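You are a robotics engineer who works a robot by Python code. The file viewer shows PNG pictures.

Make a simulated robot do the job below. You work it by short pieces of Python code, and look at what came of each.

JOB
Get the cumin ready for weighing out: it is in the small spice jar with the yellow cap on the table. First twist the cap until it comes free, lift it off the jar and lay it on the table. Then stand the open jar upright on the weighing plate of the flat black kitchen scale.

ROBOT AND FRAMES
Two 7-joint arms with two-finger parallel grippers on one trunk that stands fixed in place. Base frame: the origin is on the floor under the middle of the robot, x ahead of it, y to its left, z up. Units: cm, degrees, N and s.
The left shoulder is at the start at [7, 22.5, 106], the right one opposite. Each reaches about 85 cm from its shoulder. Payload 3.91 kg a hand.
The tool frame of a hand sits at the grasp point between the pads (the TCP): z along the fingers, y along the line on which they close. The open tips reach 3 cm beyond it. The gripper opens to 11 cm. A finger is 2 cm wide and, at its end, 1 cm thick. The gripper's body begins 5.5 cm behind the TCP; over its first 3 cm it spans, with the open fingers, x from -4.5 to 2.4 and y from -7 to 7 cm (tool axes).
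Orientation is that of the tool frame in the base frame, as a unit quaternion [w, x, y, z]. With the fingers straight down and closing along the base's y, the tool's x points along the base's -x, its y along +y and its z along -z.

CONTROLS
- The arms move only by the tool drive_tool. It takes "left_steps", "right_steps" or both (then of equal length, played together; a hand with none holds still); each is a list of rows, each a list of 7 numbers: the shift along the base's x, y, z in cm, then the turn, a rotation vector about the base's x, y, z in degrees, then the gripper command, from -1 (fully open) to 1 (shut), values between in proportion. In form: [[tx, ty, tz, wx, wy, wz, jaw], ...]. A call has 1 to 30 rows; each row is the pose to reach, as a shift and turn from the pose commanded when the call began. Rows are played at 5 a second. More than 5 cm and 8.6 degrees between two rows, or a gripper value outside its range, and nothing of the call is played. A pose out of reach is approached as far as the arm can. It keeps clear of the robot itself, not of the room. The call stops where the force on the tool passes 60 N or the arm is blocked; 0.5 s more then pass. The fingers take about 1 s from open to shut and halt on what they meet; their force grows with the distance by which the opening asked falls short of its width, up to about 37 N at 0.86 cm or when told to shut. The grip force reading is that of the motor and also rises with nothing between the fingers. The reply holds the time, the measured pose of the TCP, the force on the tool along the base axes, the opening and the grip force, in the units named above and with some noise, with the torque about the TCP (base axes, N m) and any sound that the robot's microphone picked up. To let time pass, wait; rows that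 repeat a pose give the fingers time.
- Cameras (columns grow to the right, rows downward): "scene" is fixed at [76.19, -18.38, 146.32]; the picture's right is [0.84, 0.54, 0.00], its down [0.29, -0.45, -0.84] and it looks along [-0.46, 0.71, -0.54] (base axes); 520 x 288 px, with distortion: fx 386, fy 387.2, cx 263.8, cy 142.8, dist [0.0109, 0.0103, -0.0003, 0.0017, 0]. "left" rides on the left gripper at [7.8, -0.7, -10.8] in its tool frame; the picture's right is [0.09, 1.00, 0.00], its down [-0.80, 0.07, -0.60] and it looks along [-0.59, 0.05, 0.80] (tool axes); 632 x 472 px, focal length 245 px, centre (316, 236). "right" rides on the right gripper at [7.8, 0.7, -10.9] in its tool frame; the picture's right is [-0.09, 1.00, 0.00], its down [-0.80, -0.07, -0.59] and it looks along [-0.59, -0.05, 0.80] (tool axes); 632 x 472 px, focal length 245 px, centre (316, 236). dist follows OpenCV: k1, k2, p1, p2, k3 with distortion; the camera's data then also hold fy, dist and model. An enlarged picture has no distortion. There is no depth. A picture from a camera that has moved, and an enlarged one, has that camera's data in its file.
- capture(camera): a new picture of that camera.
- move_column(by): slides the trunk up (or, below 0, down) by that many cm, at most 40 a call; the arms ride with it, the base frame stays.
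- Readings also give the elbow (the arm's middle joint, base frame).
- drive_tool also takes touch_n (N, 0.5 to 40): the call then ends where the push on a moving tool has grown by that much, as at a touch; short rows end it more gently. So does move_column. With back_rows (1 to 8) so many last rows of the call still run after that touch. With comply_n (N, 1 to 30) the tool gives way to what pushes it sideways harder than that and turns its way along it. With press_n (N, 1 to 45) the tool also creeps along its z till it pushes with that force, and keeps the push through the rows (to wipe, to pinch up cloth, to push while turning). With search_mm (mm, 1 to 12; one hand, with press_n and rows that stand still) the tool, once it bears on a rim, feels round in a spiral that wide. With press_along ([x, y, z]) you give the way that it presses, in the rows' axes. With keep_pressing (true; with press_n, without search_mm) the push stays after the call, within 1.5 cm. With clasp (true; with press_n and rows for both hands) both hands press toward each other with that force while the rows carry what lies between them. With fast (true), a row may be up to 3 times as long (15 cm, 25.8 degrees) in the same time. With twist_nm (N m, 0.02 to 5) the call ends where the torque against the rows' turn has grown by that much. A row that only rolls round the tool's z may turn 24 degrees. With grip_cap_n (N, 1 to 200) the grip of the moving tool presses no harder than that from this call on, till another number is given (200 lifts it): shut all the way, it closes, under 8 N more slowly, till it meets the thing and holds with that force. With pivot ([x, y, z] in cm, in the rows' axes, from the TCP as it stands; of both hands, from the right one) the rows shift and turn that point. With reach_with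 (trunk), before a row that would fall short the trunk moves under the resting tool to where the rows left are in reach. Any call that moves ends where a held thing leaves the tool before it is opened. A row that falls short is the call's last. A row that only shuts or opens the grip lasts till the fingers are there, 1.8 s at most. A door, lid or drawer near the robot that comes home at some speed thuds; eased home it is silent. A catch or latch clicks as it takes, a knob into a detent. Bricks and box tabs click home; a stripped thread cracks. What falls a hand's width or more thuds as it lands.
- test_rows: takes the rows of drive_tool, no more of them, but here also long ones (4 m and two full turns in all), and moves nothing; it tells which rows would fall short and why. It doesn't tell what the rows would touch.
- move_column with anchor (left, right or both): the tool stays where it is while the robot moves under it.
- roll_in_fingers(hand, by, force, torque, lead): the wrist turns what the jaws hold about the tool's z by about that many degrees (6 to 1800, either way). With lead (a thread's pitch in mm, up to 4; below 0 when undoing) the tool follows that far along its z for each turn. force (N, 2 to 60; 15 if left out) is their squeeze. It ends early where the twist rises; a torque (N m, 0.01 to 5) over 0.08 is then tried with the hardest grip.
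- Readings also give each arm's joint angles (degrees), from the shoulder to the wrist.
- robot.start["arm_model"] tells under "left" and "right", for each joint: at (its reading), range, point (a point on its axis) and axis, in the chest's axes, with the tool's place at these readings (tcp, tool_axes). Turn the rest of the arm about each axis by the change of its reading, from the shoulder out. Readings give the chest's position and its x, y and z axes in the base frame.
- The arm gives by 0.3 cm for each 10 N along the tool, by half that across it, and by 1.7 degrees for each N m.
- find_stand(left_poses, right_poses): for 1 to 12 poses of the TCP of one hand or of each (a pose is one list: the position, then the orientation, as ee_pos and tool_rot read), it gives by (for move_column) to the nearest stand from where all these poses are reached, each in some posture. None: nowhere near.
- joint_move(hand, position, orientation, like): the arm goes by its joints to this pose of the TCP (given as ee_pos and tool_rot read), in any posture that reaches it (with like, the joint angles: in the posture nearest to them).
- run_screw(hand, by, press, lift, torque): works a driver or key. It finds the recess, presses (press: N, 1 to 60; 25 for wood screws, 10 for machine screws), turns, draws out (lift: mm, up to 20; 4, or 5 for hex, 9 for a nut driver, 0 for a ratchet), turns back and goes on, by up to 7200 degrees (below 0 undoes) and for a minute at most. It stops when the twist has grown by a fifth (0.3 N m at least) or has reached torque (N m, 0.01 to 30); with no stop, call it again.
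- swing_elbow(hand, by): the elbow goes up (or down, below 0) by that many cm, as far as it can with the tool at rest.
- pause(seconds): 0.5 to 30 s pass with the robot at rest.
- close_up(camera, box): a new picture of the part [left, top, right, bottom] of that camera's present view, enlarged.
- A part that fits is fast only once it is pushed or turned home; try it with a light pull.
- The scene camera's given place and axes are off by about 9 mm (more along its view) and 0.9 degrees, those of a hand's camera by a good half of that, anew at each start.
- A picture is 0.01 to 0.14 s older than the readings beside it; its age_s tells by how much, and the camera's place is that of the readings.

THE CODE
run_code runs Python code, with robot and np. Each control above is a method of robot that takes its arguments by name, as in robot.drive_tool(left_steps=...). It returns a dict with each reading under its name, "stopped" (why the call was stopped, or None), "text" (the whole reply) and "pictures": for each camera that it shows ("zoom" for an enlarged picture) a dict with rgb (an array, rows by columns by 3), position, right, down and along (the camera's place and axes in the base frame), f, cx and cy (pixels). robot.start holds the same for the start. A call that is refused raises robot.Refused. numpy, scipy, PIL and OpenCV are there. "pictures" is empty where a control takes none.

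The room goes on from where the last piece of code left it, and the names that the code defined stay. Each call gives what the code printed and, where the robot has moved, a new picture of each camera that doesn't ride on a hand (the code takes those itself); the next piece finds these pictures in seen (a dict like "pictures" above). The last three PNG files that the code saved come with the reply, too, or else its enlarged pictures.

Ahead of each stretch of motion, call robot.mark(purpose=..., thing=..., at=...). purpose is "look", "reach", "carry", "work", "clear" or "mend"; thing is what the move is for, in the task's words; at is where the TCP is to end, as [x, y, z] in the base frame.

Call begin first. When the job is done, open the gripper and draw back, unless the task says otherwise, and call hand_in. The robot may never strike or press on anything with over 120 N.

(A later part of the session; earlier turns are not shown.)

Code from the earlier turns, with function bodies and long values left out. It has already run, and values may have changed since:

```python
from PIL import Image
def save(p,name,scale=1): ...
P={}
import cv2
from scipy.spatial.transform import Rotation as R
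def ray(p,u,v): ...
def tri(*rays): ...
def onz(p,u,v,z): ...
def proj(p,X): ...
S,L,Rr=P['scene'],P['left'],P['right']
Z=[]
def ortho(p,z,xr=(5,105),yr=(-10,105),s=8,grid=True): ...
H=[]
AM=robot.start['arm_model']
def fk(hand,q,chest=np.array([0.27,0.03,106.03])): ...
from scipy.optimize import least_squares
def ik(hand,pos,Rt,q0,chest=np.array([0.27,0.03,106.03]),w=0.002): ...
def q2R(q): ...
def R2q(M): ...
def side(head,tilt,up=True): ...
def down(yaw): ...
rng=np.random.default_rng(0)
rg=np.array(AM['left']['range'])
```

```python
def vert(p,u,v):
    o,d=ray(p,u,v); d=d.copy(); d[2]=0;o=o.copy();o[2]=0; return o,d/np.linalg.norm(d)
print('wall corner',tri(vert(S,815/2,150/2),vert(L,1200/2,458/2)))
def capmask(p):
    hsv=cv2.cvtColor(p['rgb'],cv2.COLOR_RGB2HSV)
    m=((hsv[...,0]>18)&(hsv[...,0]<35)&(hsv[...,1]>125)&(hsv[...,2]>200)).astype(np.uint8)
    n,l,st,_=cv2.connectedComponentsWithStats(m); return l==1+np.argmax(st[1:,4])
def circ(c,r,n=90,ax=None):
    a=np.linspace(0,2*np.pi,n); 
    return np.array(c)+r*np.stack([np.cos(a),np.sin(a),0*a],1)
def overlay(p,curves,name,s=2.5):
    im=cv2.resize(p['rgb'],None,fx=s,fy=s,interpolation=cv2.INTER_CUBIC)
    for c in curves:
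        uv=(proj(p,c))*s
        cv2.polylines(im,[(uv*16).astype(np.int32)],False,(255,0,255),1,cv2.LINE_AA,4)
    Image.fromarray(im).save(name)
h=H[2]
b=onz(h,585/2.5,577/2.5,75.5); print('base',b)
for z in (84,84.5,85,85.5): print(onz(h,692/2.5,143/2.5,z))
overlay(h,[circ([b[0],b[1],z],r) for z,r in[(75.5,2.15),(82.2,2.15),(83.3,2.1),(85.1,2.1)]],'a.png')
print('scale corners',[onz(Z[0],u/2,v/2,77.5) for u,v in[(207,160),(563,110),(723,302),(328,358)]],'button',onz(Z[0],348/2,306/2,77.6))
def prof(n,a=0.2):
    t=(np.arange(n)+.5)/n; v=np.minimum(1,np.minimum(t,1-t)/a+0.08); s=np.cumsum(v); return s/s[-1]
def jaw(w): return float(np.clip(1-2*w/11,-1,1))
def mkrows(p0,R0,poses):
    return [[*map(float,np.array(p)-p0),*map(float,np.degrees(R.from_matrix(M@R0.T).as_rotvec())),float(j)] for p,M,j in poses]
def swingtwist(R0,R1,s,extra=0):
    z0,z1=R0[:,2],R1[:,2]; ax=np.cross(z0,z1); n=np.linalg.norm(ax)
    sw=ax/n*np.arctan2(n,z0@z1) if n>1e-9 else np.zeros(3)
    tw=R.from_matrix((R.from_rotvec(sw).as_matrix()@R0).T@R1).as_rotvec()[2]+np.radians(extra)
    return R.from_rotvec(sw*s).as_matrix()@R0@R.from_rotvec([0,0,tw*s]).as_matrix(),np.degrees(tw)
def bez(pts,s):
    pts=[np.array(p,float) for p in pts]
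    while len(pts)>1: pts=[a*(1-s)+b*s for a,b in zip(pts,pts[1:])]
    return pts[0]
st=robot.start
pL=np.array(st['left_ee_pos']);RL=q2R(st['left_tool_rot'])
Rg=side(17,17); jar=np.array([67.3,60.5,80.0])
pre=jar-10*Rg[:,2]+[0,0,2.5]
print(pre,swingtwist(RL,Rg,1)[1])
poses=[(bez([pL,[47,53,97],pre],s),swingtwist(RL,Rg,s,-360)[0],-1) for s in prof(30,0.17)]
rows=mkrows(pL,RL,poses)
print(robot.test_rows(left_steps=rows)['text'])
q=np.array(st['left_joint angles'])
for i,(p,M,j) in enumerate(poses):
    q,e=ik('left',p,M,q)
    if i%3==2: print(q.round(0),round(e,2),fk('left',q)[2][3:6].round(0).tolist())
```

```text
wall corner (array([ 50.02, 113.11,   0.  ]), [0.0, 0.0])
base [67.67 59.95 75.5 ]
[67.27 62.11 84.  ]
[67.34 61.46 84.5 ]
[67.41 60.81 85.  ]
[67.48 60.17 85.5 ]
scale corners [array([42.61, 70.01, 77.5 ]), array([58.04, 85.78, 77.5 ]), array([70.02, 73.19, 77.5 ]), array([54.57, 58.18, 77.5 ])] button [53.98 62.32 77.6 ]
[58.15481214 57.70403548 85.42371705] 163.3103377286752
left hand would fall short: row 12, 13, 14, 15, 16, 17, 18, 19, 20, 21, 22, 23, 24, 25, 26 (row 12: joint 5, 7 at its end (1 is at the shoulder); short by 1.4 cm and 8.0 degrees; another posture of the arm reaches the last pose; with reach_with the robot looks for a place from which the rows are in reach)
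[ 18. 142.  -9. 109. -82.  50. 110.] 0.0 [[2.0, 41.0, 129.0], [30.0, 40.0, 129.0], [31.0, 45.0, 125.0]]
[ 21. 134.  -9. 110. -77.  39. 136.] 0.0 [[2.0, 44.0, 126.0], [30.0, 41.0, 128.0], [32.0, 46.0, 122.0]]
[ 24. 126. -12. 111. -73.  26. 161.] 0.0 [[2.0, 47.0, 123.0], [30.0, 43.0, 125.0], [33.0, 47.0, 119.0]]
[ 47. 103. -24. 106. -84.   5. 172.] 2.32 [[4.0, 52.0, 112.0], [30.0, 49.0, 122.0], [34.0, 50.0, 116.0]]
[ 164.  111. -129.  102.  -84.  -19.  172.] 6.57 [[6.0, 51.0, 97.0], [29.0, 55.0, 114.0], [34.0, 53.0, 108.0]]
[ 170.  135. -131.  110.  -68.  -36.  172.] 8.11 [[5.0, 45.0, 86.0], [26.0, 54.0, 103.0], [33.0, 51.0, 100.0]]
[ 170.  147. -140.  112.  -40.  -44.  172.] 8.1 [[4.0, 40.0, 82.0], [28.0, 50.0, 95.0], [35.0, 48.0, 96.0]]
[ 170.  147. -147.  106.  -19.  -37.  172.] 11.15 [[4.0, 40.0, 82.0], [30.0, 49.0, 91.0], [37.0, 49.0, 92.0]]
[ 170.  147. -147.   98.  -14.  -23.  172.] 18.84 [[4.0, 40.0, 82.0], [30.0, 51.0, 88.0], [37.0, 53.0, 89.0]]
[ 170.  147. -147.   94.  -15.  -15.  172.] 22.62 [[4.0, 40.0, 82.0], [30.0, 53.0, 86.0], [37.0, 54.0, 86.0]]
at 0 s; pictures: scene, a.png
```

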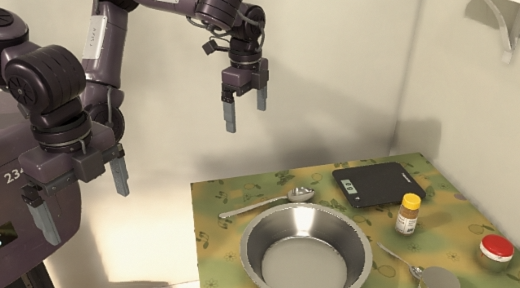

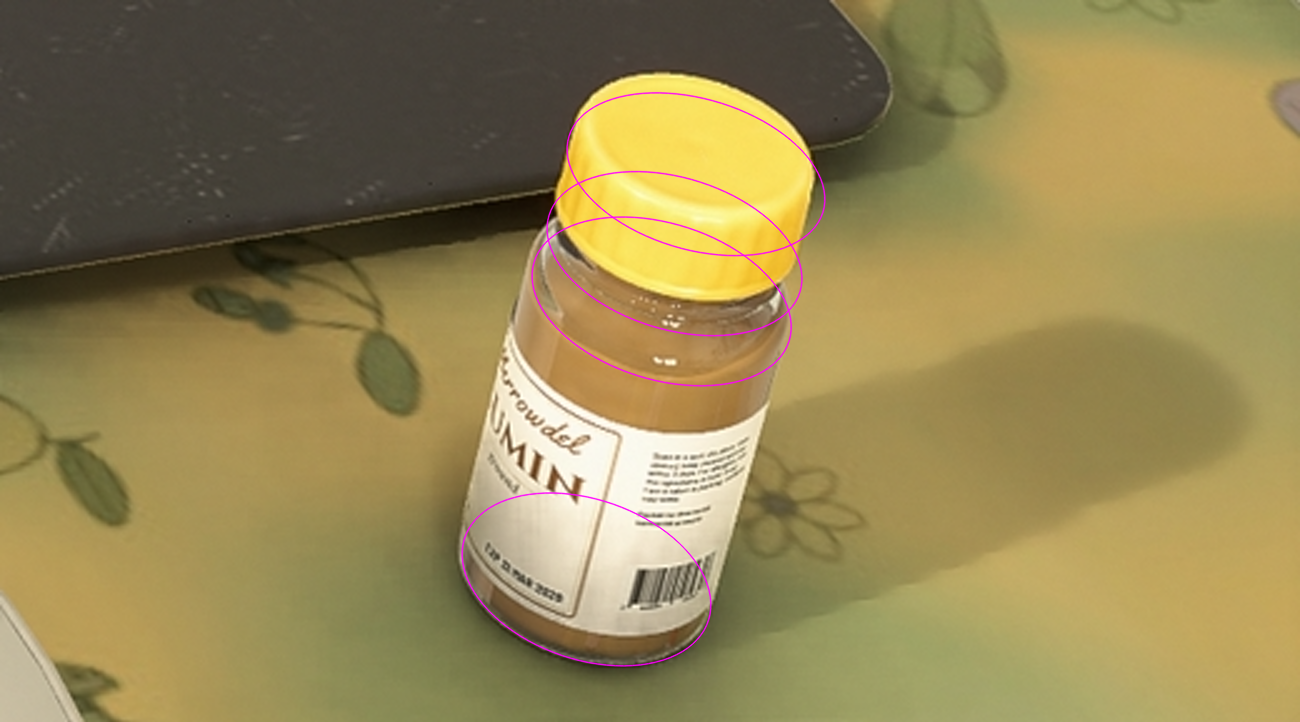

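```python
jar=np.array([67.5,60.1,80.0])
pre=jar-10*Rg[:,2]+[0,0,2.0]
poses=[(bez([pL,[46,53,96],pre],s),swingtwist(RL,Rg,s)[0],-1) for s in prof(26,0.17)]
rows=mkrows(pL,RL,poses)
print(robot.test_rows(left_steps=rows)['text'])
g=jar-1*Rg[:,2]
more=[(g,Rg,-1),(g+[0,0,12],Rg,-1),([47,20,92],side(-35,17),-1),([56,71.5,82.3],side(45,17),-1)]
print(robot.test_rows(left_steps=mkrows(pL,RL,poses+more))['text'])
q=np.array(st['left_joint angles'])
for i,(p,M,j) in enumerate(poses+more):
    q,e=ik('left',np.array(p),M,q)
    if i%3==1 or i>25: print(q.round(0),round(e,2),fk('left',q)[2][3:6].round(0).tolist())
pR=np.array(st['right_ee_pos']);RR=q2R(st['right_tool_rot'])
for tgt in ([48,19,99],[52,15,99],[55,12,78.6],[52,13,78.6],[58,8,78.6]):
  for yaw in (0,-60,-120):
    q,e=ik('right',np.array(tgt),down(yaw),np.array(st['right_joint angles']))
    print(tgt,yaw,q.round(0),round(e,2),robot.test_rows(right_steps=mkrows(pR,RR,[(tgt,down(yaw),-1)]))['text'])
```

```text
every row is in reach
left hand would fall short: row 29, 30 (row 29: joint 6 at its end (1 is at the shoulder); short by 30.3 cm and 215.0 degrees; another posture of the arm reaches the last pose; with reach_with the robot looks for a place from which the rows are in reach)
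[ 18. 144. -10. 110. -81.  52.  97.] 0.0 [[1.0, 40.0, 130.0], [30.0, 39.0, 130.0], [31.0, 45.0, 125.0]]
[ 20. 140. -13. 112. -71.  42.  86.] 0.0 [[1.0, 42.0, 128.0], [29.0, 41.0, 127.0], [32.0, 46.0, 122.0]]
[ 22. 135. -19. 114. -60.  30.  69.] 0.0 [[1.0, 44.0, 126.0], [29.0, 43.0, 124.0], [33.0, 47.0, 119.0]]
[ 22. 132. -25. 115. -47.  18.  49.] 0.0 [[2.0, 45.0, 125.0], [30.0, 45.0, 120.0], [34.0, 48.0, 114.0]]
[ 18. 129. -31. 115. -34.   5.  26.] 0.0 [[3.0, 46.0, 124.0], [30.0, 47.0, 115.0], [35.0, 49.0, 110.0]]
[ 12. 124. -34. 112. -19.  -6.   1.] 0.0 [[5.0, 48.0, 122.0], [31.0, 49.0, 110.0], [36.0, 50.0, 104.0]]
[  1. 118. -33. 107.  -3. -16. -27.] 0.0 [[8.0, 49.0, 119.0], [32.0, 51.0, 103.0], [38.0, 51.0, 99.0]]
[-16. 110. -23.  99.  12. -22. -56.] 0.0 [[11.0, 51.0, 115.0], [33.0, 52.0, 97.0], [40.0, 52.0, 93.0]]
[-29. 106. -12.  94.  19. -23. -69.] 0.0 [[13.0, 51.0, 112.0], [34.0, 53.0, 93.0], [41.0, 52.0, 90.0]]
[-66. 132.  -4.  70.  24. -26. -35.] 1.02 [[26.0, 45.0, 113.0], [43.0, 54.0, 91.0], [49.0, 54.0, 87.0]]
[-44. 134. -13.  78.  18. -19. -34.] 0.0 [[23.0, 44.0, 120.0], [43.0, 54.0, 102.0], [49.0, 55.0, 98.0]]
[-22. 137. -22. 137.  46. -12. -84.] 0.0 [[17.0, 43.0, 125.0], [27.0, 36.0, 100.0], [32.0, 30.0, 98.0]]
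[  7.  78. -24.  77.   4. -34. -88.] 0.0 [[10.0, 52.0, 99.0], [36.0, 57.0, 90.0], [43.0, 59.0, 88.0]]
[48, 19, 99] 0 [ 141.  -23. -128.   65.  -40.   65. -165.] 2.87 right hand would fall short: row 1 (row 1: the arm would meet the robot's body; short by 9.9 cm and 0.0 degrees; no clear posture reaches the last pose from here; it does with the tool turned by [15.0, 0.0, 0.0] degrees about the base axes; with reach_with the robot looks for a place from which the rows are in reach)
[48, 19, 99] -60 [ 141.  -23. -128.   65.  -40.   65. -105.] 2.87 right hand would fall short: row 1 (row 1: the arm would meet the robot's body; short by 10.6 cm and 26.0 degrees; no clear posture reaches the last pose from here; it does with the tool turned by [14.0, -4.0, 0.0] degrees about the base axes; with reach_with the robot looks for a place from which the rows are in reach)
[48, 19, 99] -120 [ 141.  -23. -128.   65.  -40.   65.  -45.] 2.87 right hand would fall short: row 1 (row 1: the arm would meet the robot's body; short by 10.6 cm and 52.0 degrees; no clear posture reaches the last pose from here; it does with the tool turned by [13.0, -8.0, 0.0] degrees about the base axes; with reach_with the robot looks for a place from which the rows are in reach)
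[52, 15, 99] 0 [ 140.  -23. -138.   61.  -31.   70. -165.] 1.85 right hand would fall short: row 1 (row 1: the arm would meet the robot's body; short by 9.4 cm and 0.0 degrees; no clear posture reaches the last pose from here; it does with the tool turned by [15.0, 0.0, 0.0] degrees about the base axes; with reach_with the robot looks for a place from which the rows are in reach)
[52, 15, 99] -60 [ 140.  -23. -138.   61.  -31.   70. -105.] 1.85 right hand would fall short: row 1 (row 1: the arm would meet the robot's body; short by 9.7 cm and 22.0 degrees; no clear posture reaches the last pose from here; it does with the tool turned by [14.0, -4.0, 0.0] degrees about the base axes; with reach_with the robot looks for a place from which the rows are in reach)
[52, 15, 99] -120 [ 140.  -23. -138.   61.  -32.   70.  -45.] 1.85 right hand would fall short: row 1 (row 1: the arm would meet the robot's body; short by 9.7 cm and 45.0 degrees; no clear posture reaches the last pose from here; it does with the tool turned by [14.0, 4.0, 0.0] degrees about the base axes; with reach_with the robot looks for a place from which the rows are in reach)
[55, 12, 78.6] 0 [ 115.  -23. -143.   60.  -35.   48. -172.] 1.58 right hand would fall short: row 1 (row 1: the arm would meet the robot's body; short by 9.1 cm and 0.0 degrees; no clear posture reaches the last pose from here; it does with the tool turned by [11.0, 11.0, 0.0] degrees about the base axes; with reach_with the robot looks for a place from which the rows are in reach)
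[55, 12, 78.6] -60 [ 101.  -23. -124.   42.  -69.   35. -141.] 0.73 right hand would fall short: row 1 (row 1: the arm would meet the robot's body; short by 4.3 cm and 7.0 degrees; no clear posture reaches the last pose from here; it does with the tool turned by [13.0, 7.0, 0.0] degrees about the base axes; with reach_with the robot looks for a place from which the rows are in reach)
[55, 12, 78.6] -120 [ 101.  -23. -124.   42.  -70.   35.  -82.] 0.73 right hand would fall short: row 1 (row 1: the arm would meet the robot's body; short by 2.8 cm and 9.0 degrees; no clear posture reaches the last pose from here; it does with the tool turned by [14.0, 4.0, 0.0] degrees about the base axes; with reach_with the robot looks for a place from which the rows are in reach)
[52, 13, 78.6] 0 [ 116.  -23. -138.   64.  -40.   44. -172.] 1.07 right hand would fall short: row 1 (row 1: the arm would meet the robot's body; short by 7.0 cm and 0.0 degrees; no clear posture reaches the last pose from here; it does with the tool turned by [11.0, 11.0, 0.0] degrees about the base axes; with reach_with the robot looks for a place from which the rows are in reach)
[52, 13, 78.6] -60 [ 102.  -23. -121.   47.  -70.   33. -137.] 0.02 right hand would fall short: row 1 (row 1: the arm would meet the robot's body; short by 3.0 cm and 5.0 degrees; another posture of the arm reaches the last pose; with reach_with the robot looks for a place from which the rows are in reach)
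[52, 13, 78.6] -120 [ 102.  -23. -120.   46.  -71.   32.  -78.] 0.0 right hand would fall short: row 1 (row 1: the arm would meet the robot's body; short by 0.8 cm and 3.0 degrees; no clear posture reaches the last pose from here; it does with the tool turned by [14.0, 4.0, 0.0] degrees about the base axes; with reach_with the robot looks for a place from which the rows are in reach)
[58, 8, 78.6] 0 [ 115.  -21. -147.   60.  -32.   48. -172.] 1.88 right hand would fall short: row 1 (row 1: the arm would meet the robot's body; short by 6.6 cm and 0.0 degrees; no clear posture reaches the last pose from here; it does with the tool turned by [11.0, 11.0, 0.0] degrees about the base axes; with reach_with the robot looks for a place from which the rows are in reach)
[58, 8, 78.6] -60 [ 105.  -23. -139.   43.  -56.   48. -135.] 0.0 right hand would fall short: row 1 (row 1: the arm would meet the robot's body; short by 0.6 cm and 1.0 degrees; no clear posture reaches the last pose from here; it does with the tool turned by [13.0, 7.0, 0.0] degrees about the base axes; with reach_with the robot looks for a place from which the rows are in reach)
[58, 8, 78.6] -120 [ 101.  -23. -134.   37.  -65.   44.  -84.] 0.01 every row is in reach
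at 0 s; pictures: scene
```

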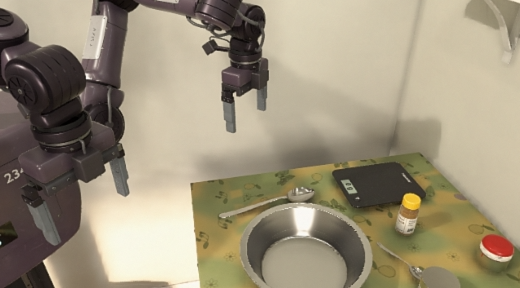

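```python
def mkrows(p0,R0,poses):
    out=[];prev=np.zeros(3)
    for p,M,j in poses:
        v=np.degrees(R.from_matrix(M@R0.T).as_rotvec()); n=np.linalg.norm(v)
        if n>1e-6:
            v=min([v,v*(n-360)/n,v*(n+360)/n],key=lambda w:np.linalg.norm(w-prev))
        prev=v; out.append([*map(float,np.array(p)-p0),*map(float,v),float(j)])
    return out
import re
def short(t):
    if 'every row' in t: return 'ok'
    m=re.search(r'short by ([\d.]+) cm',t); return m.group(1) if m else t
for z in (94,78.6):
  for x in (46,50,54,58,62):
    print(z,x,[(y,short(robot.test_rows(right_steps=mkrows(pR,RR,[([x,y,100],down(-60),-1),([x,y,z],down(-60),-1)]))['text'])) for y in (-2,1,4,7,10)])
for tgt,hd in(([54,5,88],-35),([54,5,88],-50),([56,3,88],-25)):
    more=[(g,Rg,-1),(g+[0,0,12],Rg,-1),(tgt,side(hd,17),-1),([56,71.5,90],side(45,17),-1),([56,71.5,82.3],side(45,17),-1)]
    print(robot.test_rows(left_steps=mkrows(pL,RL,poses[1::2]+more))['text'])
r=robot.close_up(camera='left',box=[0,200,160,380]); save(r['pictures']['zoom'],'a.png',1.5)
Image.fromarray(ortho(P['left'],75.5,xr=(30,110),yr=(-50,40),s=9)).save('b.png')
```

```text
94 46 [(-2, 'ok'), (1, 'ok'), (4, 'ok'), (7, 'ok'), (10, 'ok')]
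94 50 [(-2, 'ok'), (1, 'ok'), (4, 'ok'), (7, 'ok'), (10, '2.5')]
94 54 [(-2, 'ok'), (1, 'ok'), (4, 'ok'), (7, '2.5'), (10, '6.4')]
94 58 [(-2, 'ok'), (1, 'ok'), (4, '3.5'), (7, '7.3'), (10, '10.5')]
94 62 [(-2, '2.0'), (1, '5.1'), (4, '8.7'), (7, '11.7'), (10, '14.3')]
78.6 46 [(-2, 'ok'), (1, 'ok'), (4, 'ok'), (7, 'ok'), (10, 'ok')]
78.6 50 [(-2, 'ok'), (1, 'ok'), (4, 'ok'), (7, 'ok'), (10, '2.5')]
78.6 54 [(-2, 'ok'), (1, 'ok'), (4, 'ok'), (7, '2.5'), (10, '6.4')]
78.6 58 [(-2, 'ok'), (1, 'ok'), (4, '3.5'), (7, '7.3'), (10, '10.5')]
78.6 62 [(-2, '2.0'), (1, '5.1'), (4, '8.7'), (7, '11.7'), (10, '14.3')]
every row is in reach
every row is in reach
every row is in reach
at 0 s; pictures: scene, a.png, b.png
```

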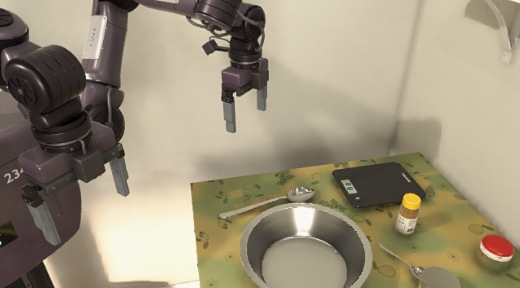

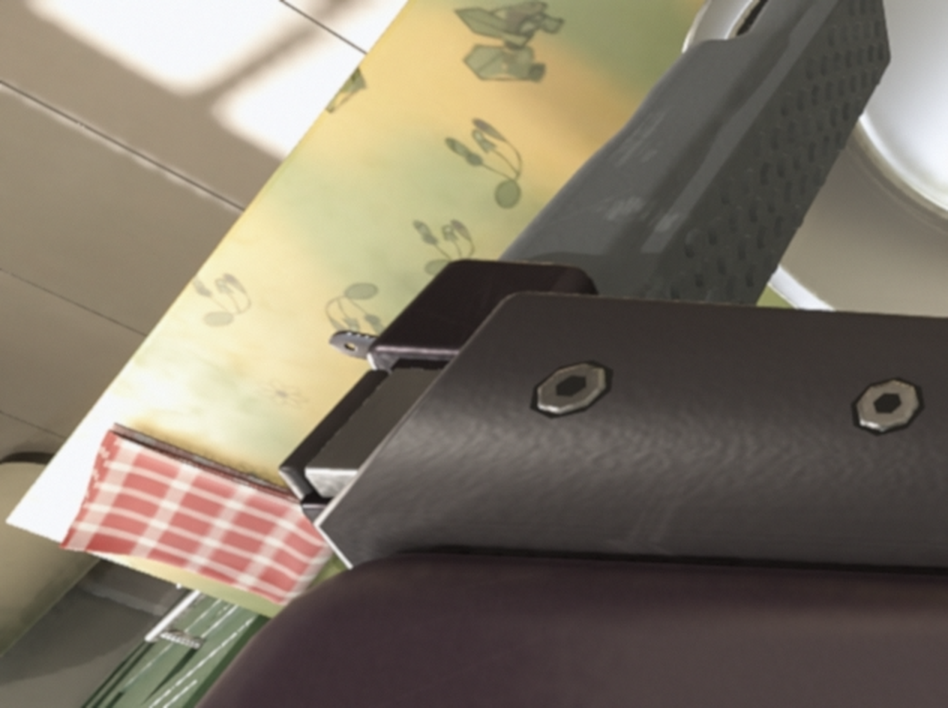

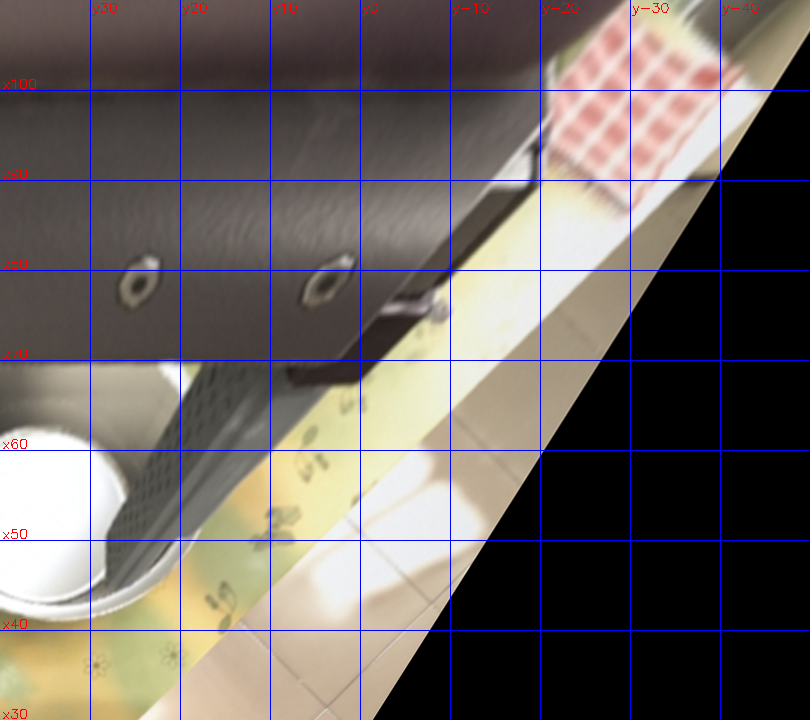

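```python
for z in (92,87,78.6):
  for x in (46,50,54,58,62):
    print(z,x,[(y,short(robot.test_rows(right_steps=mkrows(pR,RR,[([50,4,97],down(-60),-1),([x,y,z],down(-60),-1)]))['text'])) for y in (1,4,7,10,13)])
print(robot.find_stand(right_poses=[[56,8,87]+R2q(down(-60)),[56,8,92]+R2q(down(-60)),[56,8,78.6]+R2q(down(-60))])['text'])
```

```text
92 46 [(1, 'ok'), (4, 'ok'), (7, 'ok'), (10, 'ok'), (13, 'ok')]
92 50 [(1, 'ok'), (4, 'ok'), (7, 'ok'), (10, 'ok'), (13, '2.0')]
92 54 [(1, 'ok'), (4, 'ok'), (7, 'ok'), (10, '1.4'), (13, '4.5')]
92 58 [(1, 'ok'), (4, 'ok'), (7, '1.7'), (10, '4.5'), (13, '7.0')]
92 62 [(1, 'ok'), (4, '2.9'), (7, '5.6'), (10, '7.8'), (13, '9.9')]
87 46 [(1, 'ok'), (4, 'ok'), (7, 'ok'), (10, 'ok'), (13, 'ok')]
87 50 [(1, 'ok'), (4, 'ok'), (7, 'ok'), (10, 'ok'), (13, '1.1')]
87 54 [(1, 'ok'), (4, 'ok'), (7, 'ok'), (10, 'ok'), (13, '4.4')]
87 58 [(1, 'ok'), (4, 'ok'), (7, 'ok'), (10, '4.2'), (13, '7.3')]
87 62 [(1, 'ok'), (4, '1.3'), (7, '5.1'), (10, '7.9'), (13, '10.5')]
78.6 46 [(1, 'ok'), (4, 'ok'), (7, 'ok'), (10, 'ok'), (13, 'ok')]
78.6 50 [(1, 'ok'), (4, 'ok'), (7, 'ok'), (10, 'ok'), (13, 'ok')]
78.6 54 [(1, 'ok'), (4, 'ok'), (7, 'ok'), (10, 'ok'), (13, '4.7')]
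78.6 58 [(1, 'ok'), (4, 'ok'), (7, 'ok'), (10, '4.2'), (13, '8.5')]
78.6 62 [(1, 'ok'), (4, 'ok'), (7, '5.0'), (10, '8.8'), (13, '12.1')]
by: None
at 0 s; pictures: scene
```

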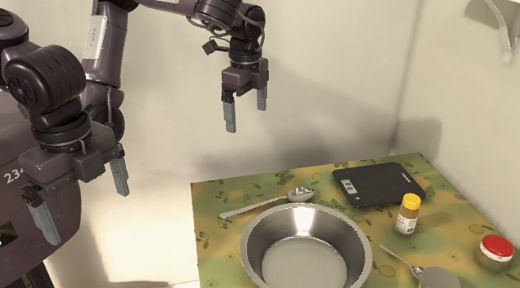

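```python
Rg=side(13,17)
pre=jar-10*Rg[:,2]+[0,0,1.5]
poses=[(bez([pL,[46,54,94],pre],s),swingtwist(RL,Rg,s)[0],-1) for s in prof(27,0.17)]
rows=mkrows(pL,RL,poses)
t=robot.test_rows(left_steps=mkrows(pL,RL,poses+[(jar-1.2*Rg[:,2],Rg,-1)]))['text'];print(t)
assert 'every row' in t
robot.mark(purpose='reach',thing='cumin jar',at=(jar-1.2*Rg[:,2]).tolist())
r=robot.drive_tool(left_steps=rows); print(r['text']); cur=r
cL=(pre.copy(),Rg.copy())
c1=robot.capture(camera='left'); L1=c1['pictures']['left']; save(L1,'a.png',2)
print(c1.keys())
```

```text
every row is in reach
clock: 6.3
left_ee_pos: [58.24, 57.89, 84.57]
left_tool_rot: [-0.068, 0.799, 0.093, 0.59]
left_wrist_force: [0.1, -0.5, -0.3]
left_torque: [0.01, -0.02, 0.01]
left_grip_width: 10.99
left_grip_force: 0.1
left_joint angles: [-0.8, 95.2, -30.5, 94.0, 13.0, -14.9, -82.0]
left_elbow: [8.48, 52.54, 107.43]
right_ee_pos: [30.38, 5.01, 108.93]
right_tool_rot: [0.0, -0.001, 1.0, -0.001]
right_wrist_force: [-0.3, 0.2, -0.1]
right_torque: [-0.05, -0.01, 0.0]
right_grip_width: 10.98
right_grip_force: 0.1
right_joint angles: [159.6, 7.9, -102.6, 103.4, -65.6, 66.0, -167.1]
right_elbow: [17.83, -24.68, 133.68]
left joints allow a turn about the tool's z of: [140.0, -250.0]
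trunk travel left (down, up): [-55.5, 38.5]
chest position: [0.19, 0.31, 106.04]
chest axes: [[1.0, 0.0, -0.0027], [0.0, 1.0, -0.0025], [0.0027, 0.0025, 1.0]]
dict_keys(['stopped', 'text', 'taken', 'pictures'])
at 6 s; pictures: scene, a.png
```

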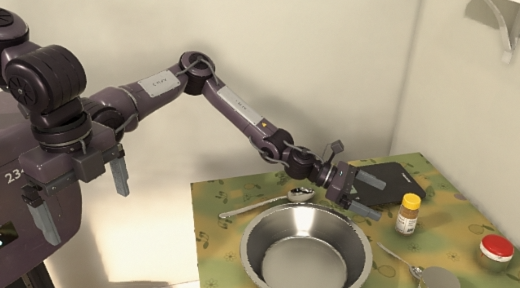

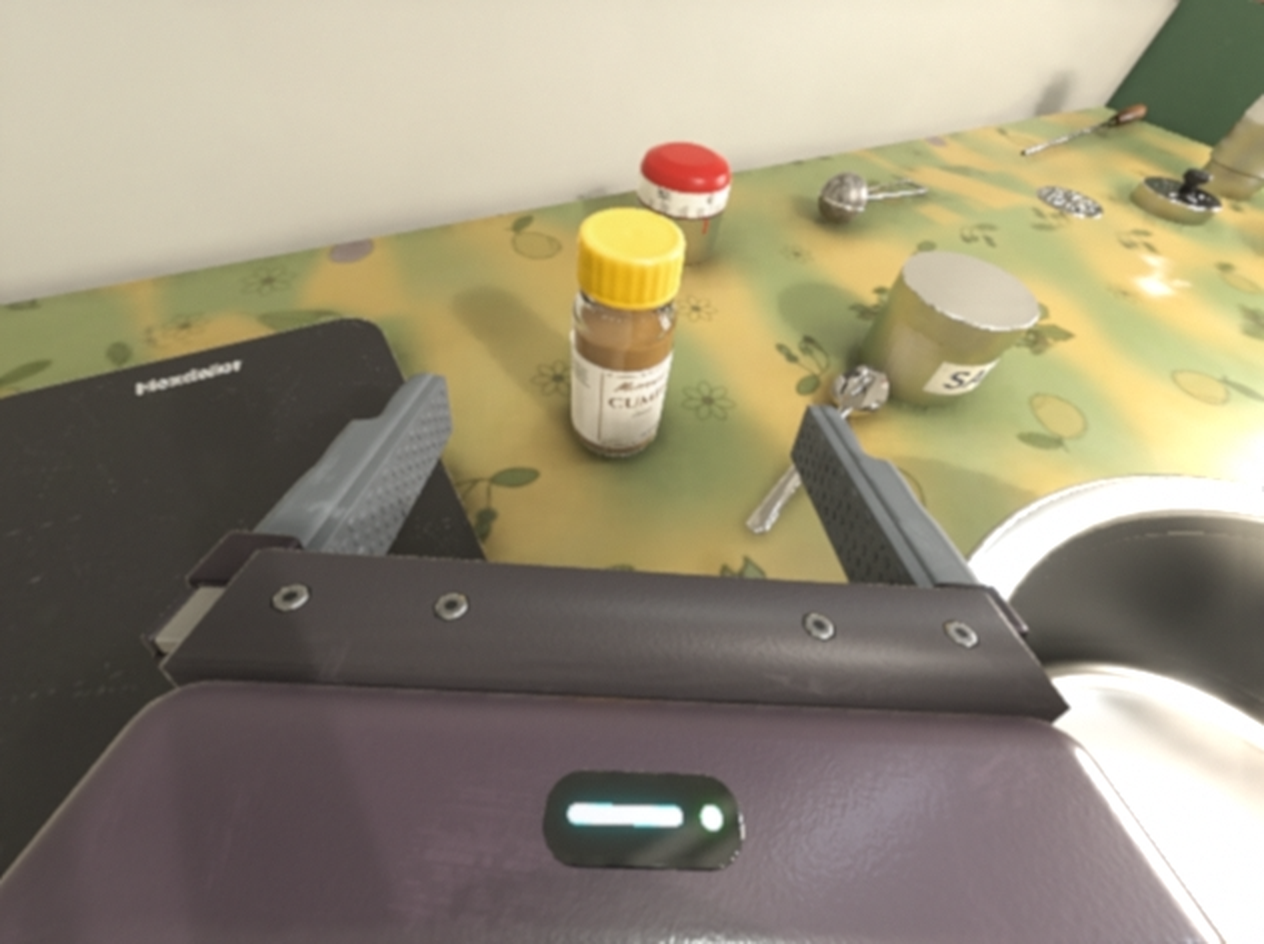

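```python
print('cap top',tri(ray(L1,632/2,236/2),ray(H[2],692/2.5,143/2.5)))
print('flower a',tri(ray(L1,708/2,401/2),ray(Z[1],372/2,340/2)))
print('flower b',tri(ray(L1,556/2,378/2),ray(Z[1],399/2,203/2)))
print('flower c',tri(ray(L1,695/2,308/2),ray(Z[1],598/2,391/2)))
print('flower d',tri(ray(L1,266/2,279/2),ray(Z[0],802/2,241/2)))
print('leaf',tri(ray(L1,514/2,477/2),ray(Z[1],231/2,147/2)),tri(ray(L1,514/2,477/2),ray(Z[2],970/2,417/2)))
print('logo',tri(ray(L1,188/2,377/2),ray(Z[0],607/2,200/2)))
p0=np.array(cur['left_ee_pos']);R0=q2R(cur['left_tool_rot'])
def fing(p0,R0,w): return [np.array([p0+R0@[x,s*w/2,z] for x,z in[(1,-3),(1,3),(-1,3),(-1,-3)]]) for s in(1,-1)]
zl=robot.close_up(camera='left',box=[180,90,450,290])['pictures']['zoom']
overlay(zl,fing(p0,R0,11)+[circ([67.5,60.1,z],r) for z,r in[(75.5,2.15),(84,2.05),(85.6,2.05)]],'a.png',2)
zs=robot.close_up(camera='scene',box=[310,150,440,240])['pictures']['zoom']
overlay(zs,fing(p0,R0,11)+[circ([67.5,60.1,z],r) for z,r in[(75.5,2.15),(84,2.05),(85.6,2.05)]],'b.png',2.5)
```

```text
cap top (array([67.54, 60.23, 85.68]), [0.18, 0.18])
flower a (array([71.32, 55.75, 75.05]), [0.02, 0.02])
flower b (array([70.23, 64.67, 74.87]), [0.11, 0.11])
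flower c (array([79.63, 57.99, 75.15]), [0.14, 0.14])
flower d (array([72.23, 84.76, 75.06]), [0.36, 0.36])
leaf (array([62.93, 64.29, 74.73]), [0.09, 0.09]) (array([61.96, 63.94, 75.9 ]), [0.28, 0.28])
logo (array([62.38, 80.61, 76.52]), [0.39, 0.39])
at 6 s; pictures: a.png, b.png
```

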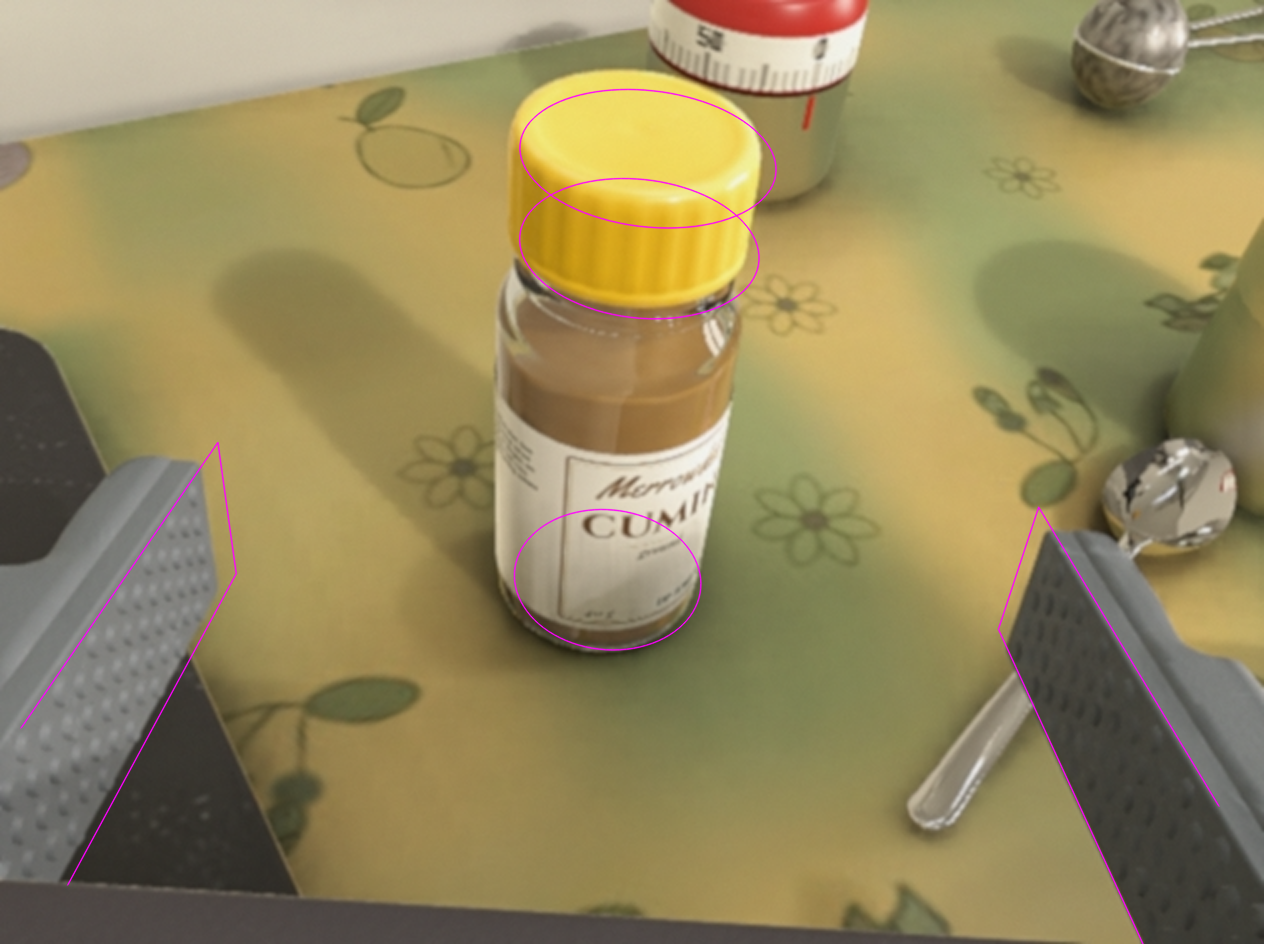

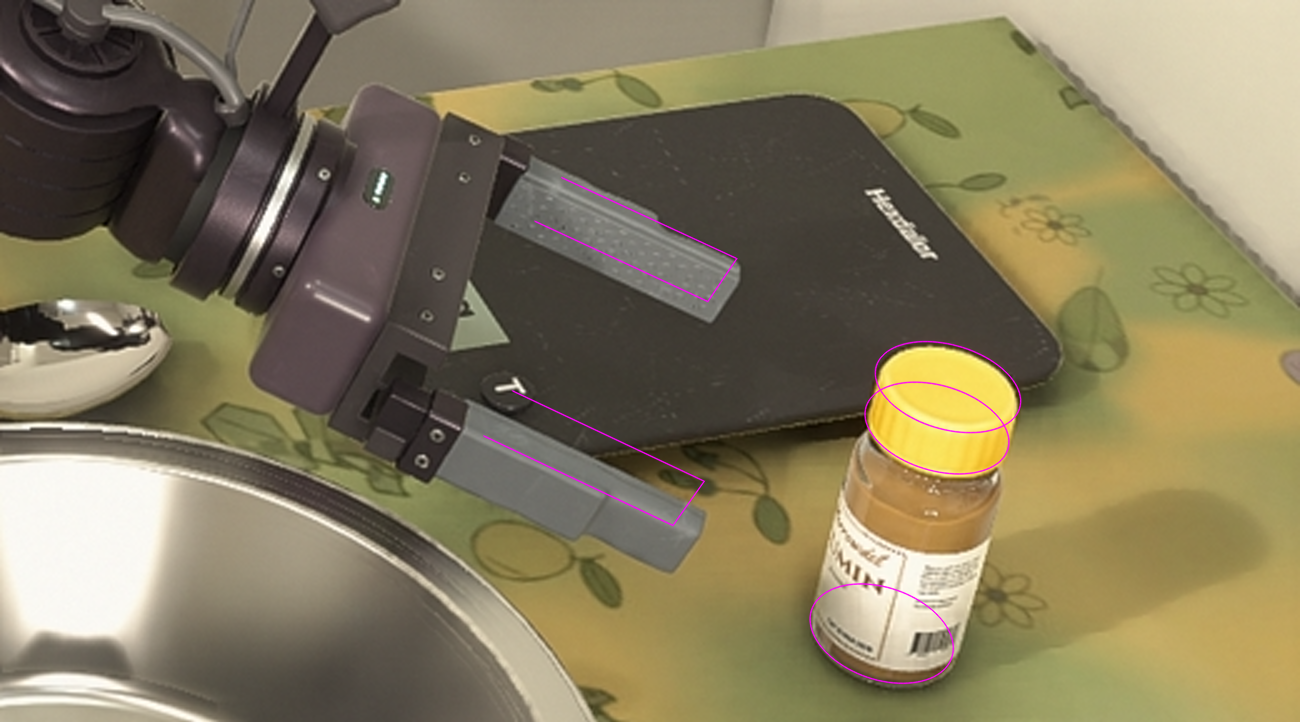

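```python
def corr(p,d):
    C=np.stack([p['right'],p['down'],p['along']],1); C2=C@R.from_rotvec(np.radians(d[3:])).as_matrix()
    q=dict(p); q['position']=np.array(p['position'])+C@d[:3]; q['right'],q['down'],q['along']=C2.T; return q
def patch(p,xy,z=75.5,h=4,s=10):
    im=ortho(p,z,xr=(xy[0]-h,xy[0]+h),yr=(xy[1]-h,xy[1]+h),s=s,grid=False)
    g=cv2.cvtColor(im,cv2.COLOR_RGB2GRAY).astype(np.float32)
    return cv2.GaussianBlur(g,(0,0),2)-cv2.GaussianBlur(g,(0,0),10)
def match(pa,pb,xy,z=75.5,h=3):
    a=patch(pa,xy,z,h);b=patch(pb,xy,z,h+2.5)
    m=cv2.matchTemplate(b,a,cv2.TM_CCOEFF_NORMED);_,mx,_,loc=cv2.minMaxLoc(m)
    return mx,np.array([xy[0]-(loc[1]-25)/10,xy[1]-(loc[0]-25)/10,z])
tracks=[]
for xy in [(36,29.3),(37.3,21),(27,30),(21.5,45.5),(25.5,53.5),(31,62),(40,67),(27.5,48.5),(35.5,45),(43,15.5),(50.5,9.5),(59.5,5.3),(57.5,57.5),(48.5,58.5)]:
    tr=[('left',L,proj(L,[*xy,75.5]),1.0)]
    for n,p in(('scene',S),('right',Rr)):
        mx,X=match(L,p,xy)
        if mx>0.7: tr.append((n,p,proj(p,X),1.0)); print(xy,n,round(mx,2),(X[:2]-xy).round(1))
    if len(tr)>1: tracks.append((True,tr))
def o(n,p,u,v,s,sig=1.0): return (n,p,np.array([u,v])/s,sig)
tracks+=[(True,[o('left',zl,814,520,2,1.5),o('scene',Z[1],372,340,2,1.5)]),
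(True,[o('left',zl,462,467,2,1.5),o('scene',Z[1],399,203,2,1.5)]),
(True,[o('left',zl,787,305,2,1.5),o('scene',Z[1],598,391,2,1.5)]),
(True,[o('left',L1,266,279,2),o('scene',Z[0],802,241,2,1.5)]),
(True,[o('left',zl,363,699,2,1.5),o('scene',Z[1],231,147,2,1.5),o('right',Z[2],970,417,2,2)]),
(False,[o('left',L,782,496,2),o('scene',Z[0],349,305,2,1.5),o('right',Z[2],1180,224,2,2)]),
(False,[o('left',L1,188,377,2),o('scene',Z[0],607,200,2,2)]),
(False,[o('left',zl,636,130,2,1.5),o('scene',H[2],692,141,2.5,2),o('right',Z[2],1062,751,2,3)])]
fixed=[(p0+R0@[.9,-5.5,2.9],o('left',zl,202,464,2,2.5)),(p0+R0@[-.9,-5.5,2.9],o('left',zl,219,588,2,2.5)),
(p0+R0@[.9,5.5,2.9],o('left',zl,1044,533,2,2.5)),(p0+R0@[-.9,5.5,2.9],o('left',zl,1007,643,2,2.5)),
(p0+R0@[.9,-5.5,2.9],o('scene',zs,740,281,2.5,2)),(p0+R0@[-.9,-5.5,2.9],o('scene',zs,713,322,2.5,2)),
(p0+R0@[-.9,6.4,2.9],o('scene',zs,673,573,2.5,2)),
(pL+RL@[0,5.5,2.9],o('scene',H[0],757,568,2.5,2)),(pL+RL@[0,-6.4,2.9],o('scene',H[0],600,682,2.5,2)),
(pR+RR@[0,5.5,2.9],o('scene',H[1],547,426,2.5,3)),
(pR+RR@[.9,-5.5,2.9],o('right',Rr,443,377,2,1.5)),(pR+RR@[-.9,-5.5,2.9],o('right',Rr,461,428,2,1.5)),
(pR+RR@[.9,5.5,2.9],o('right',Rr,819,347,2,1.5)),(pR+RR@[-.9,5.5,2.9],o('right',Rr,811,401,2,1.5))]
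names=['scene','left','right']
def BA(tracks,fixed):
    X0=[tri(*[ray(p,*uv) for n,p,uv,s in tr])[0] for fl,tr in tracks]
    def f(x):
        D={n:x[6*i:6*i+6] for i,n in enumerate(names)}; zt=x[18]; X=x[19:].reshape(-1,3); res=[]
        for (fl,tr),Xi in zip(tracks,X):
            if fl: res.append([(Xi[2]-zt)/.02])
            for n,p,uv,s in tr: res.append((proj(corr(p,D[n]),Xi)-uv)/s)
        for Xi,(n,p,uv,s) in fixed: res.append((proj(corr(p,D[n]),Xi)-uv)/s)
        res.append(D['scene']/[.6,.6,1,.6,.6,.6]);res.append(D['left']/.35);res.append(D['right']/.35)
        return np.concatenate(res)
    s=least_squares(f,np.r_[np.zeros(18),75.5,np.ravel(X0)],loss='soft_l1')
    return {n:s.x[6*i:6*i+6] for i,n in enumerate(names)},s.x[18],s.x[19:].reshape(-1,3),s
D,zt,X,s=BA(tracks,fixed)
print({n:d.round(2) for n,d in D.items()},zt,X[-3:].round(2),np.sqrt(np.mean(s.fun**2)),s.fun[-46:-18].round(1))
```

```text
(36, 29.3) right 0.83 [-1.3  1. ]
(37.3, 21) right 0.84 [-1.3  1.1]
(27, 30) scene 0.81 [-0.1 -0.2]
(21.5, 45.5) scene 0.97 [ 0.  -0.5]
(25.5, 53.5) scene 0.95 [-0.2 -0.5]
(31, 62) scene 0.77 [-0.3 -0.4]
(40, 67) scene 0.91 [-0.4 -0.4]
(35.5, 45) right 0.78 [-1.2  0.5]
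(43, 15.5) right 0.9 [-1.4  1.2]
(50.5, 9.5) right 0.92 [-1.5  1.2]
(59.5, 5.3) right 0.79 [-1.7  1.4]
(48.5, 58.5) right 0.81 [-1.5  0.8]
{'scene': array([ 0.09, -0.65,  1.13,  0.01,  0.03,  0.08]), 'left': array([-0.09, -0.2 ,  0.33,  0.19,  0.49, -0.03]), 'right': array([ 0.1 ,  0.68,  0.79, -0.21,  0.12, -0.03])} 76.03453747028745 [[53.58 62.71 78.27]
 [62.11 79.23 77.82]
 [67.02 60.18 86.31]] 0.3976798945055065 [ 0.1  0.3  0.2 -0.4 -0.3 -0.1 -0.5  0.2 -0.2  0.2 -0.  -0.2  0.5 -0.5
  0.  -0.4  0.1 -0.6 -0.4 -0.2  0.3  0.1  0.2  0.2 -0.2 -0.3 -0.2  0.2]
at 6 s; pictures: none, as the robot has not moved
```

```python
jar=np.array([67.1,60.2,80.4]); g=jar-1.2*Rg[:,2]
poses=[(pre+(g-pre)*s,Rg,jaw(11-4*s)) for s in prof(9,0.3)]
r=robot.drive_tool(left_steps=mkrows(*cL,poses)); print(r['stopped'],r['left_ee_pos'],r['left_wrist_force'],g)
cL=(g.copy(),Rg.copy())
zl2=robot.close_up(camera='left',box=[180,90,450,290])['pictures']['zoom']
p0b=np.array(r['left_ee_pos']);R0b=q2R(r['left_tool_rot'])
overlay(corr(zl2,D['left']),fing(p0b,R0b,r['left_grip_width'])+[circ([67.1,60.2,z],rr) for z,rr in[(76,2.15),(84.6,2.0),(86.2,2.0)]],'a.png',2)
zs2=robot.close_up(camera='scene',box=[310,160,440,250])['pictures']['zoom'];save(zs2,'b.png',2)
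```

```text
None [65.71, 59.87, 80.93] [-0.5, -0.1, 0.8] [65.98184633 59.94185388 80.75084605]
at 9 s; pictures: scene, a.png, b.png
```

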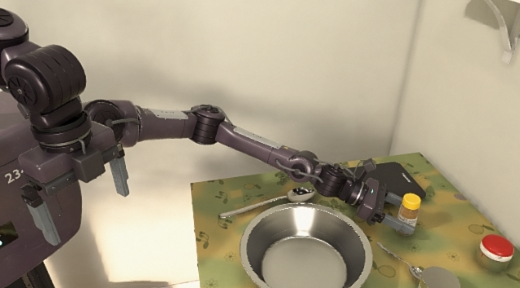

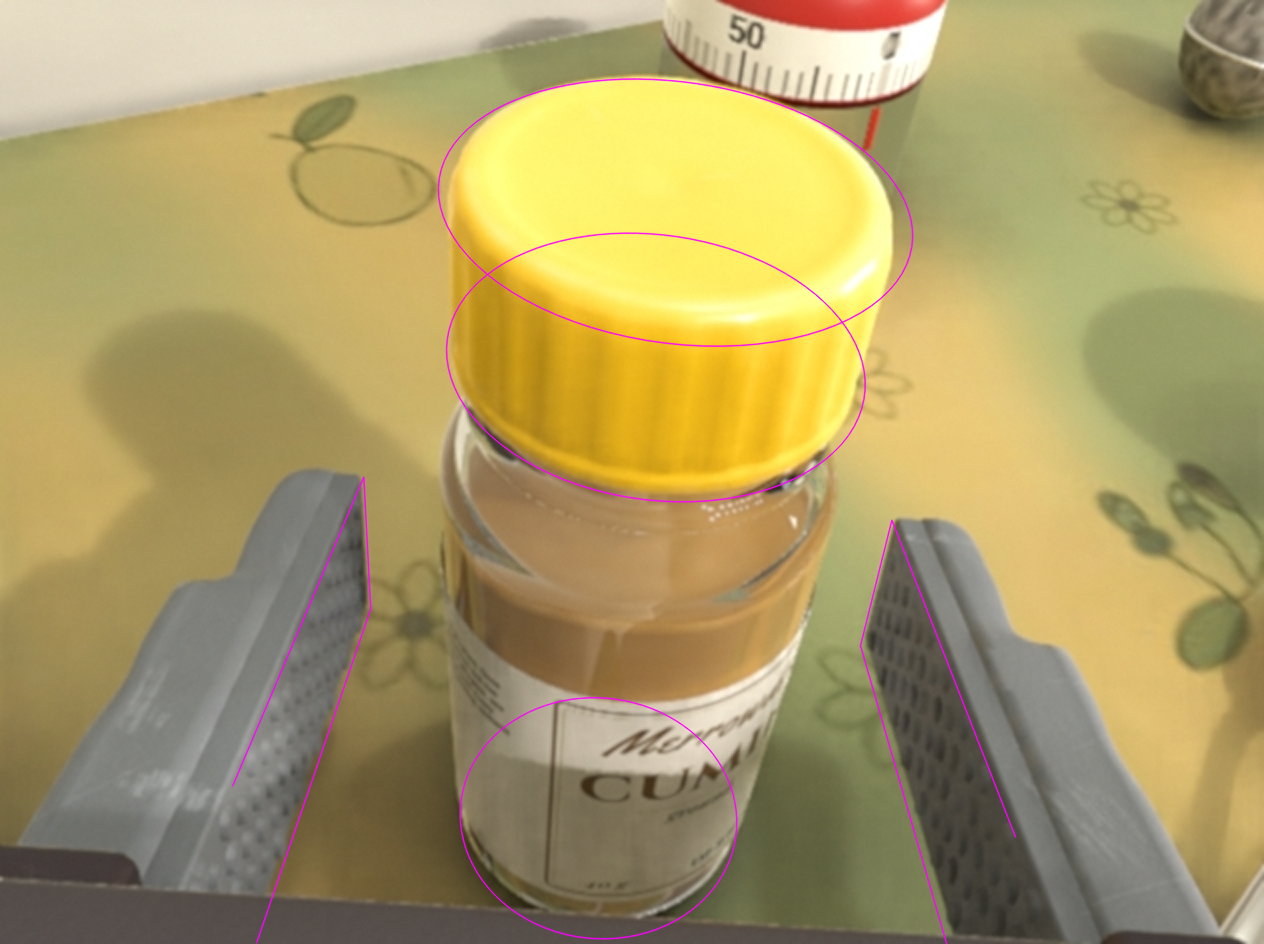

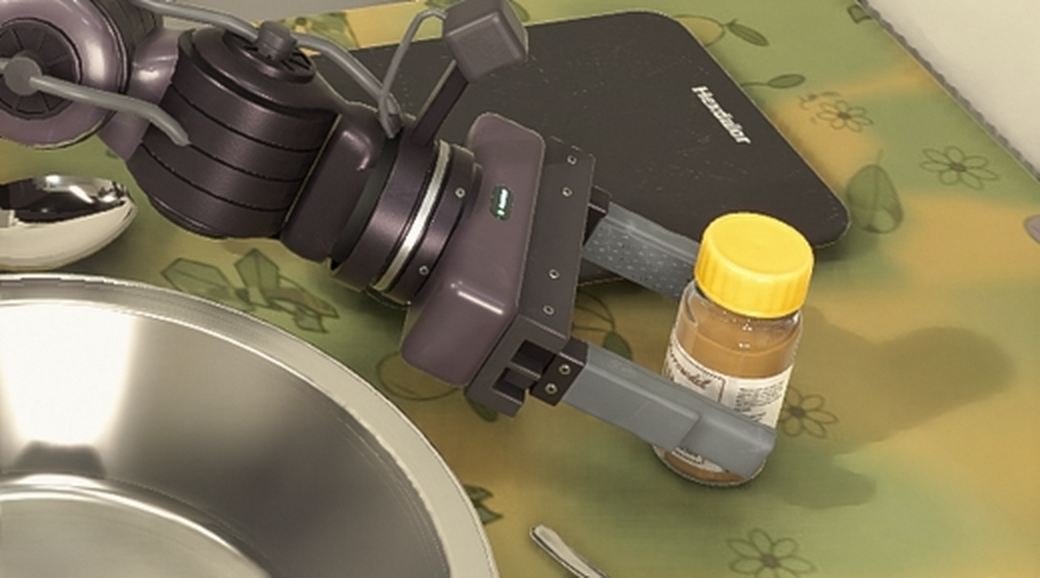

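```python
def brief(r,hands=('left','right')):
    print('t',r['clock'],'stopped',r['stopped'])
    for h in hands: print(h,{k[len(h)+1:]:v for k,v in r.items() if k.startswith(h+'_')})
    for l in r['text'].split('\n'):
        if not re.match(r'(left_|right_|clock|chest)',l): print('  ',l)
r=robot.drive_tool(left_steps=[[0,0,0,0,0,0,1]]); brief(r,['left']); grasp=r
zl3=robot.close_up(camera='left',box=[180,90,450,290])['pictures']['zoom']
p0b=np.array(r['left_ee_pos']);R0b=q2R(r['left_tool_rot'])
overlay(corr(zl3,D['left']),fing(p0b,R0b,r['left_grip_width'])+[circ([67.1,60.2,z],rr) for z,rr in[(76,2.2),(84.65,1.95),(86.1,1.95)]],'a.png',2)
jt=R0b.T@(np.array([67.1,60.2,80.4])-p0b); print('jar in tool',jt, 'up in tool',R0b.T@[0,0,1],Rg.T@[0,0,1])
M=np.array([53,7,82.4]); hd=-28
RM=side(hd,17); gM=M-RM@jt
n=30; ss=prof(n,0.3)
ctrl=[g,g+[0,0,20],[58,48,98],[56,20,99],gM+[0,0,9],gM]
# arc-length parametrisation
def arc(ctrl,ss):
    u=np.linspace(0,1,400); pts=np.array([bez(ctrl,t) for t in u]); l=np.r_[0,np.cumsum(np.linalg.norm(np.diff(pts,axis=0),axis=1))]
    return [bez(ctrl,np.interp(s*l[-1],l,u)) for s in ss],l[-1]
pl,ln=arc(ctrl,ss); print(ln)
sm=lambda t:(lambda t:t*t*(3-2*t))(np.clip(t,0,1))
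posesL=[(p,side(13+(hd-13)*sm((s-.05)/.9),17),1) for p,s in zip(pl,ss)]
print(np.array(pl).round(1)[::2].tolist())
for yaw in(-28,-118,-208):
    hov=np.array([53,7,93.5])
    posesR=[(bez([pR,[38,0,106],[48,2,98],hov],s),down(yaw*s),jaw(11-4.5*s)) for s in ss]
    print(yaw,robot.test_rows(left_steps=mkrows(*cL,posesL),right_steps=mkrows(pR,RR,posesR))['text'])
    print(ik('right',hov,down(yaw),np.array(st['right_joint angles'])+[0,0,0,0,0,0,-yaw]))
```

```text
t 10.0 stopped None
left {'ee_pos': [65.93, 59.75, 81.01], 'tool_rot': [-0.066, 0.799, 0.09, 0.591], 'wrist_force': [0.9, 0.2, 1.4], 'mean force': [-0.02, -0.15, 0.8], 'torque': [0.02, -0.03, -0.01], 'grip_width': 4.21, 'grip_force': 36.9, 'joint angles': [21.3, 66.9, -28.2, 71.7, -3.3, -7.5, -107.4], 'elbow': [13.04, 49.83, 94.82]}
   left joints allow a turn about the tool's z of: [80.0, -360.0]
   trunk travel left (down, up): [-55.5, 38.5]
jar in tool [-0.21980793 -0.17983976  1.36485975] up in tool [ 9.56166049e-01  9.11874161e-04 -2.92823590e-01] [ 0.95630476  0.         -0.2923717 ]
69.8686286223609
[[66.0, 59.9, 81.2], [65.9, 59.9, 83.1], [65.7, 59.4, 86.3], [64.9, 57.8, 90.6], [63.2, 53.7, 94.4], [61.4, 48.0, 96.3], [59.7, 42.1, 97.0], [58.2, 36.0, 96.9], [56.8, 29.9, 96.4], [55.6, 23.9, 95.3], [54.3, 18.1, 93.6], [53.2, 12.8, 91.1], [52.3, 9.3, 88.1], [51.9, 7.8, 85.3], [51.8, 7.4, 83.4]]
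-28 every row is in reach
(array([ 132.63022776,  -14.72368577, -134.17311366,   67.87653116,
        -50.15250351,   57.94663773, -154.93587163]), np.float64(0.0012370917386025663))
-118 every row is in reach
(array([ 132.63159445,  -14.72089364, -134.16930136,   67.88188582,
        -50.15437406,   57.94352425,  -64.93482236]), np.float64(0.0012367732778209347))
-208 every row is in reach
(array([ 132.63112726,  -14.72377701, -134.16947265,   67.87908465,
        -50.15356273,   57.9448656 ,   25.06672883]), np.float64(0.0012369132384455676))
at 10 s; pictures: scene, a.png
```

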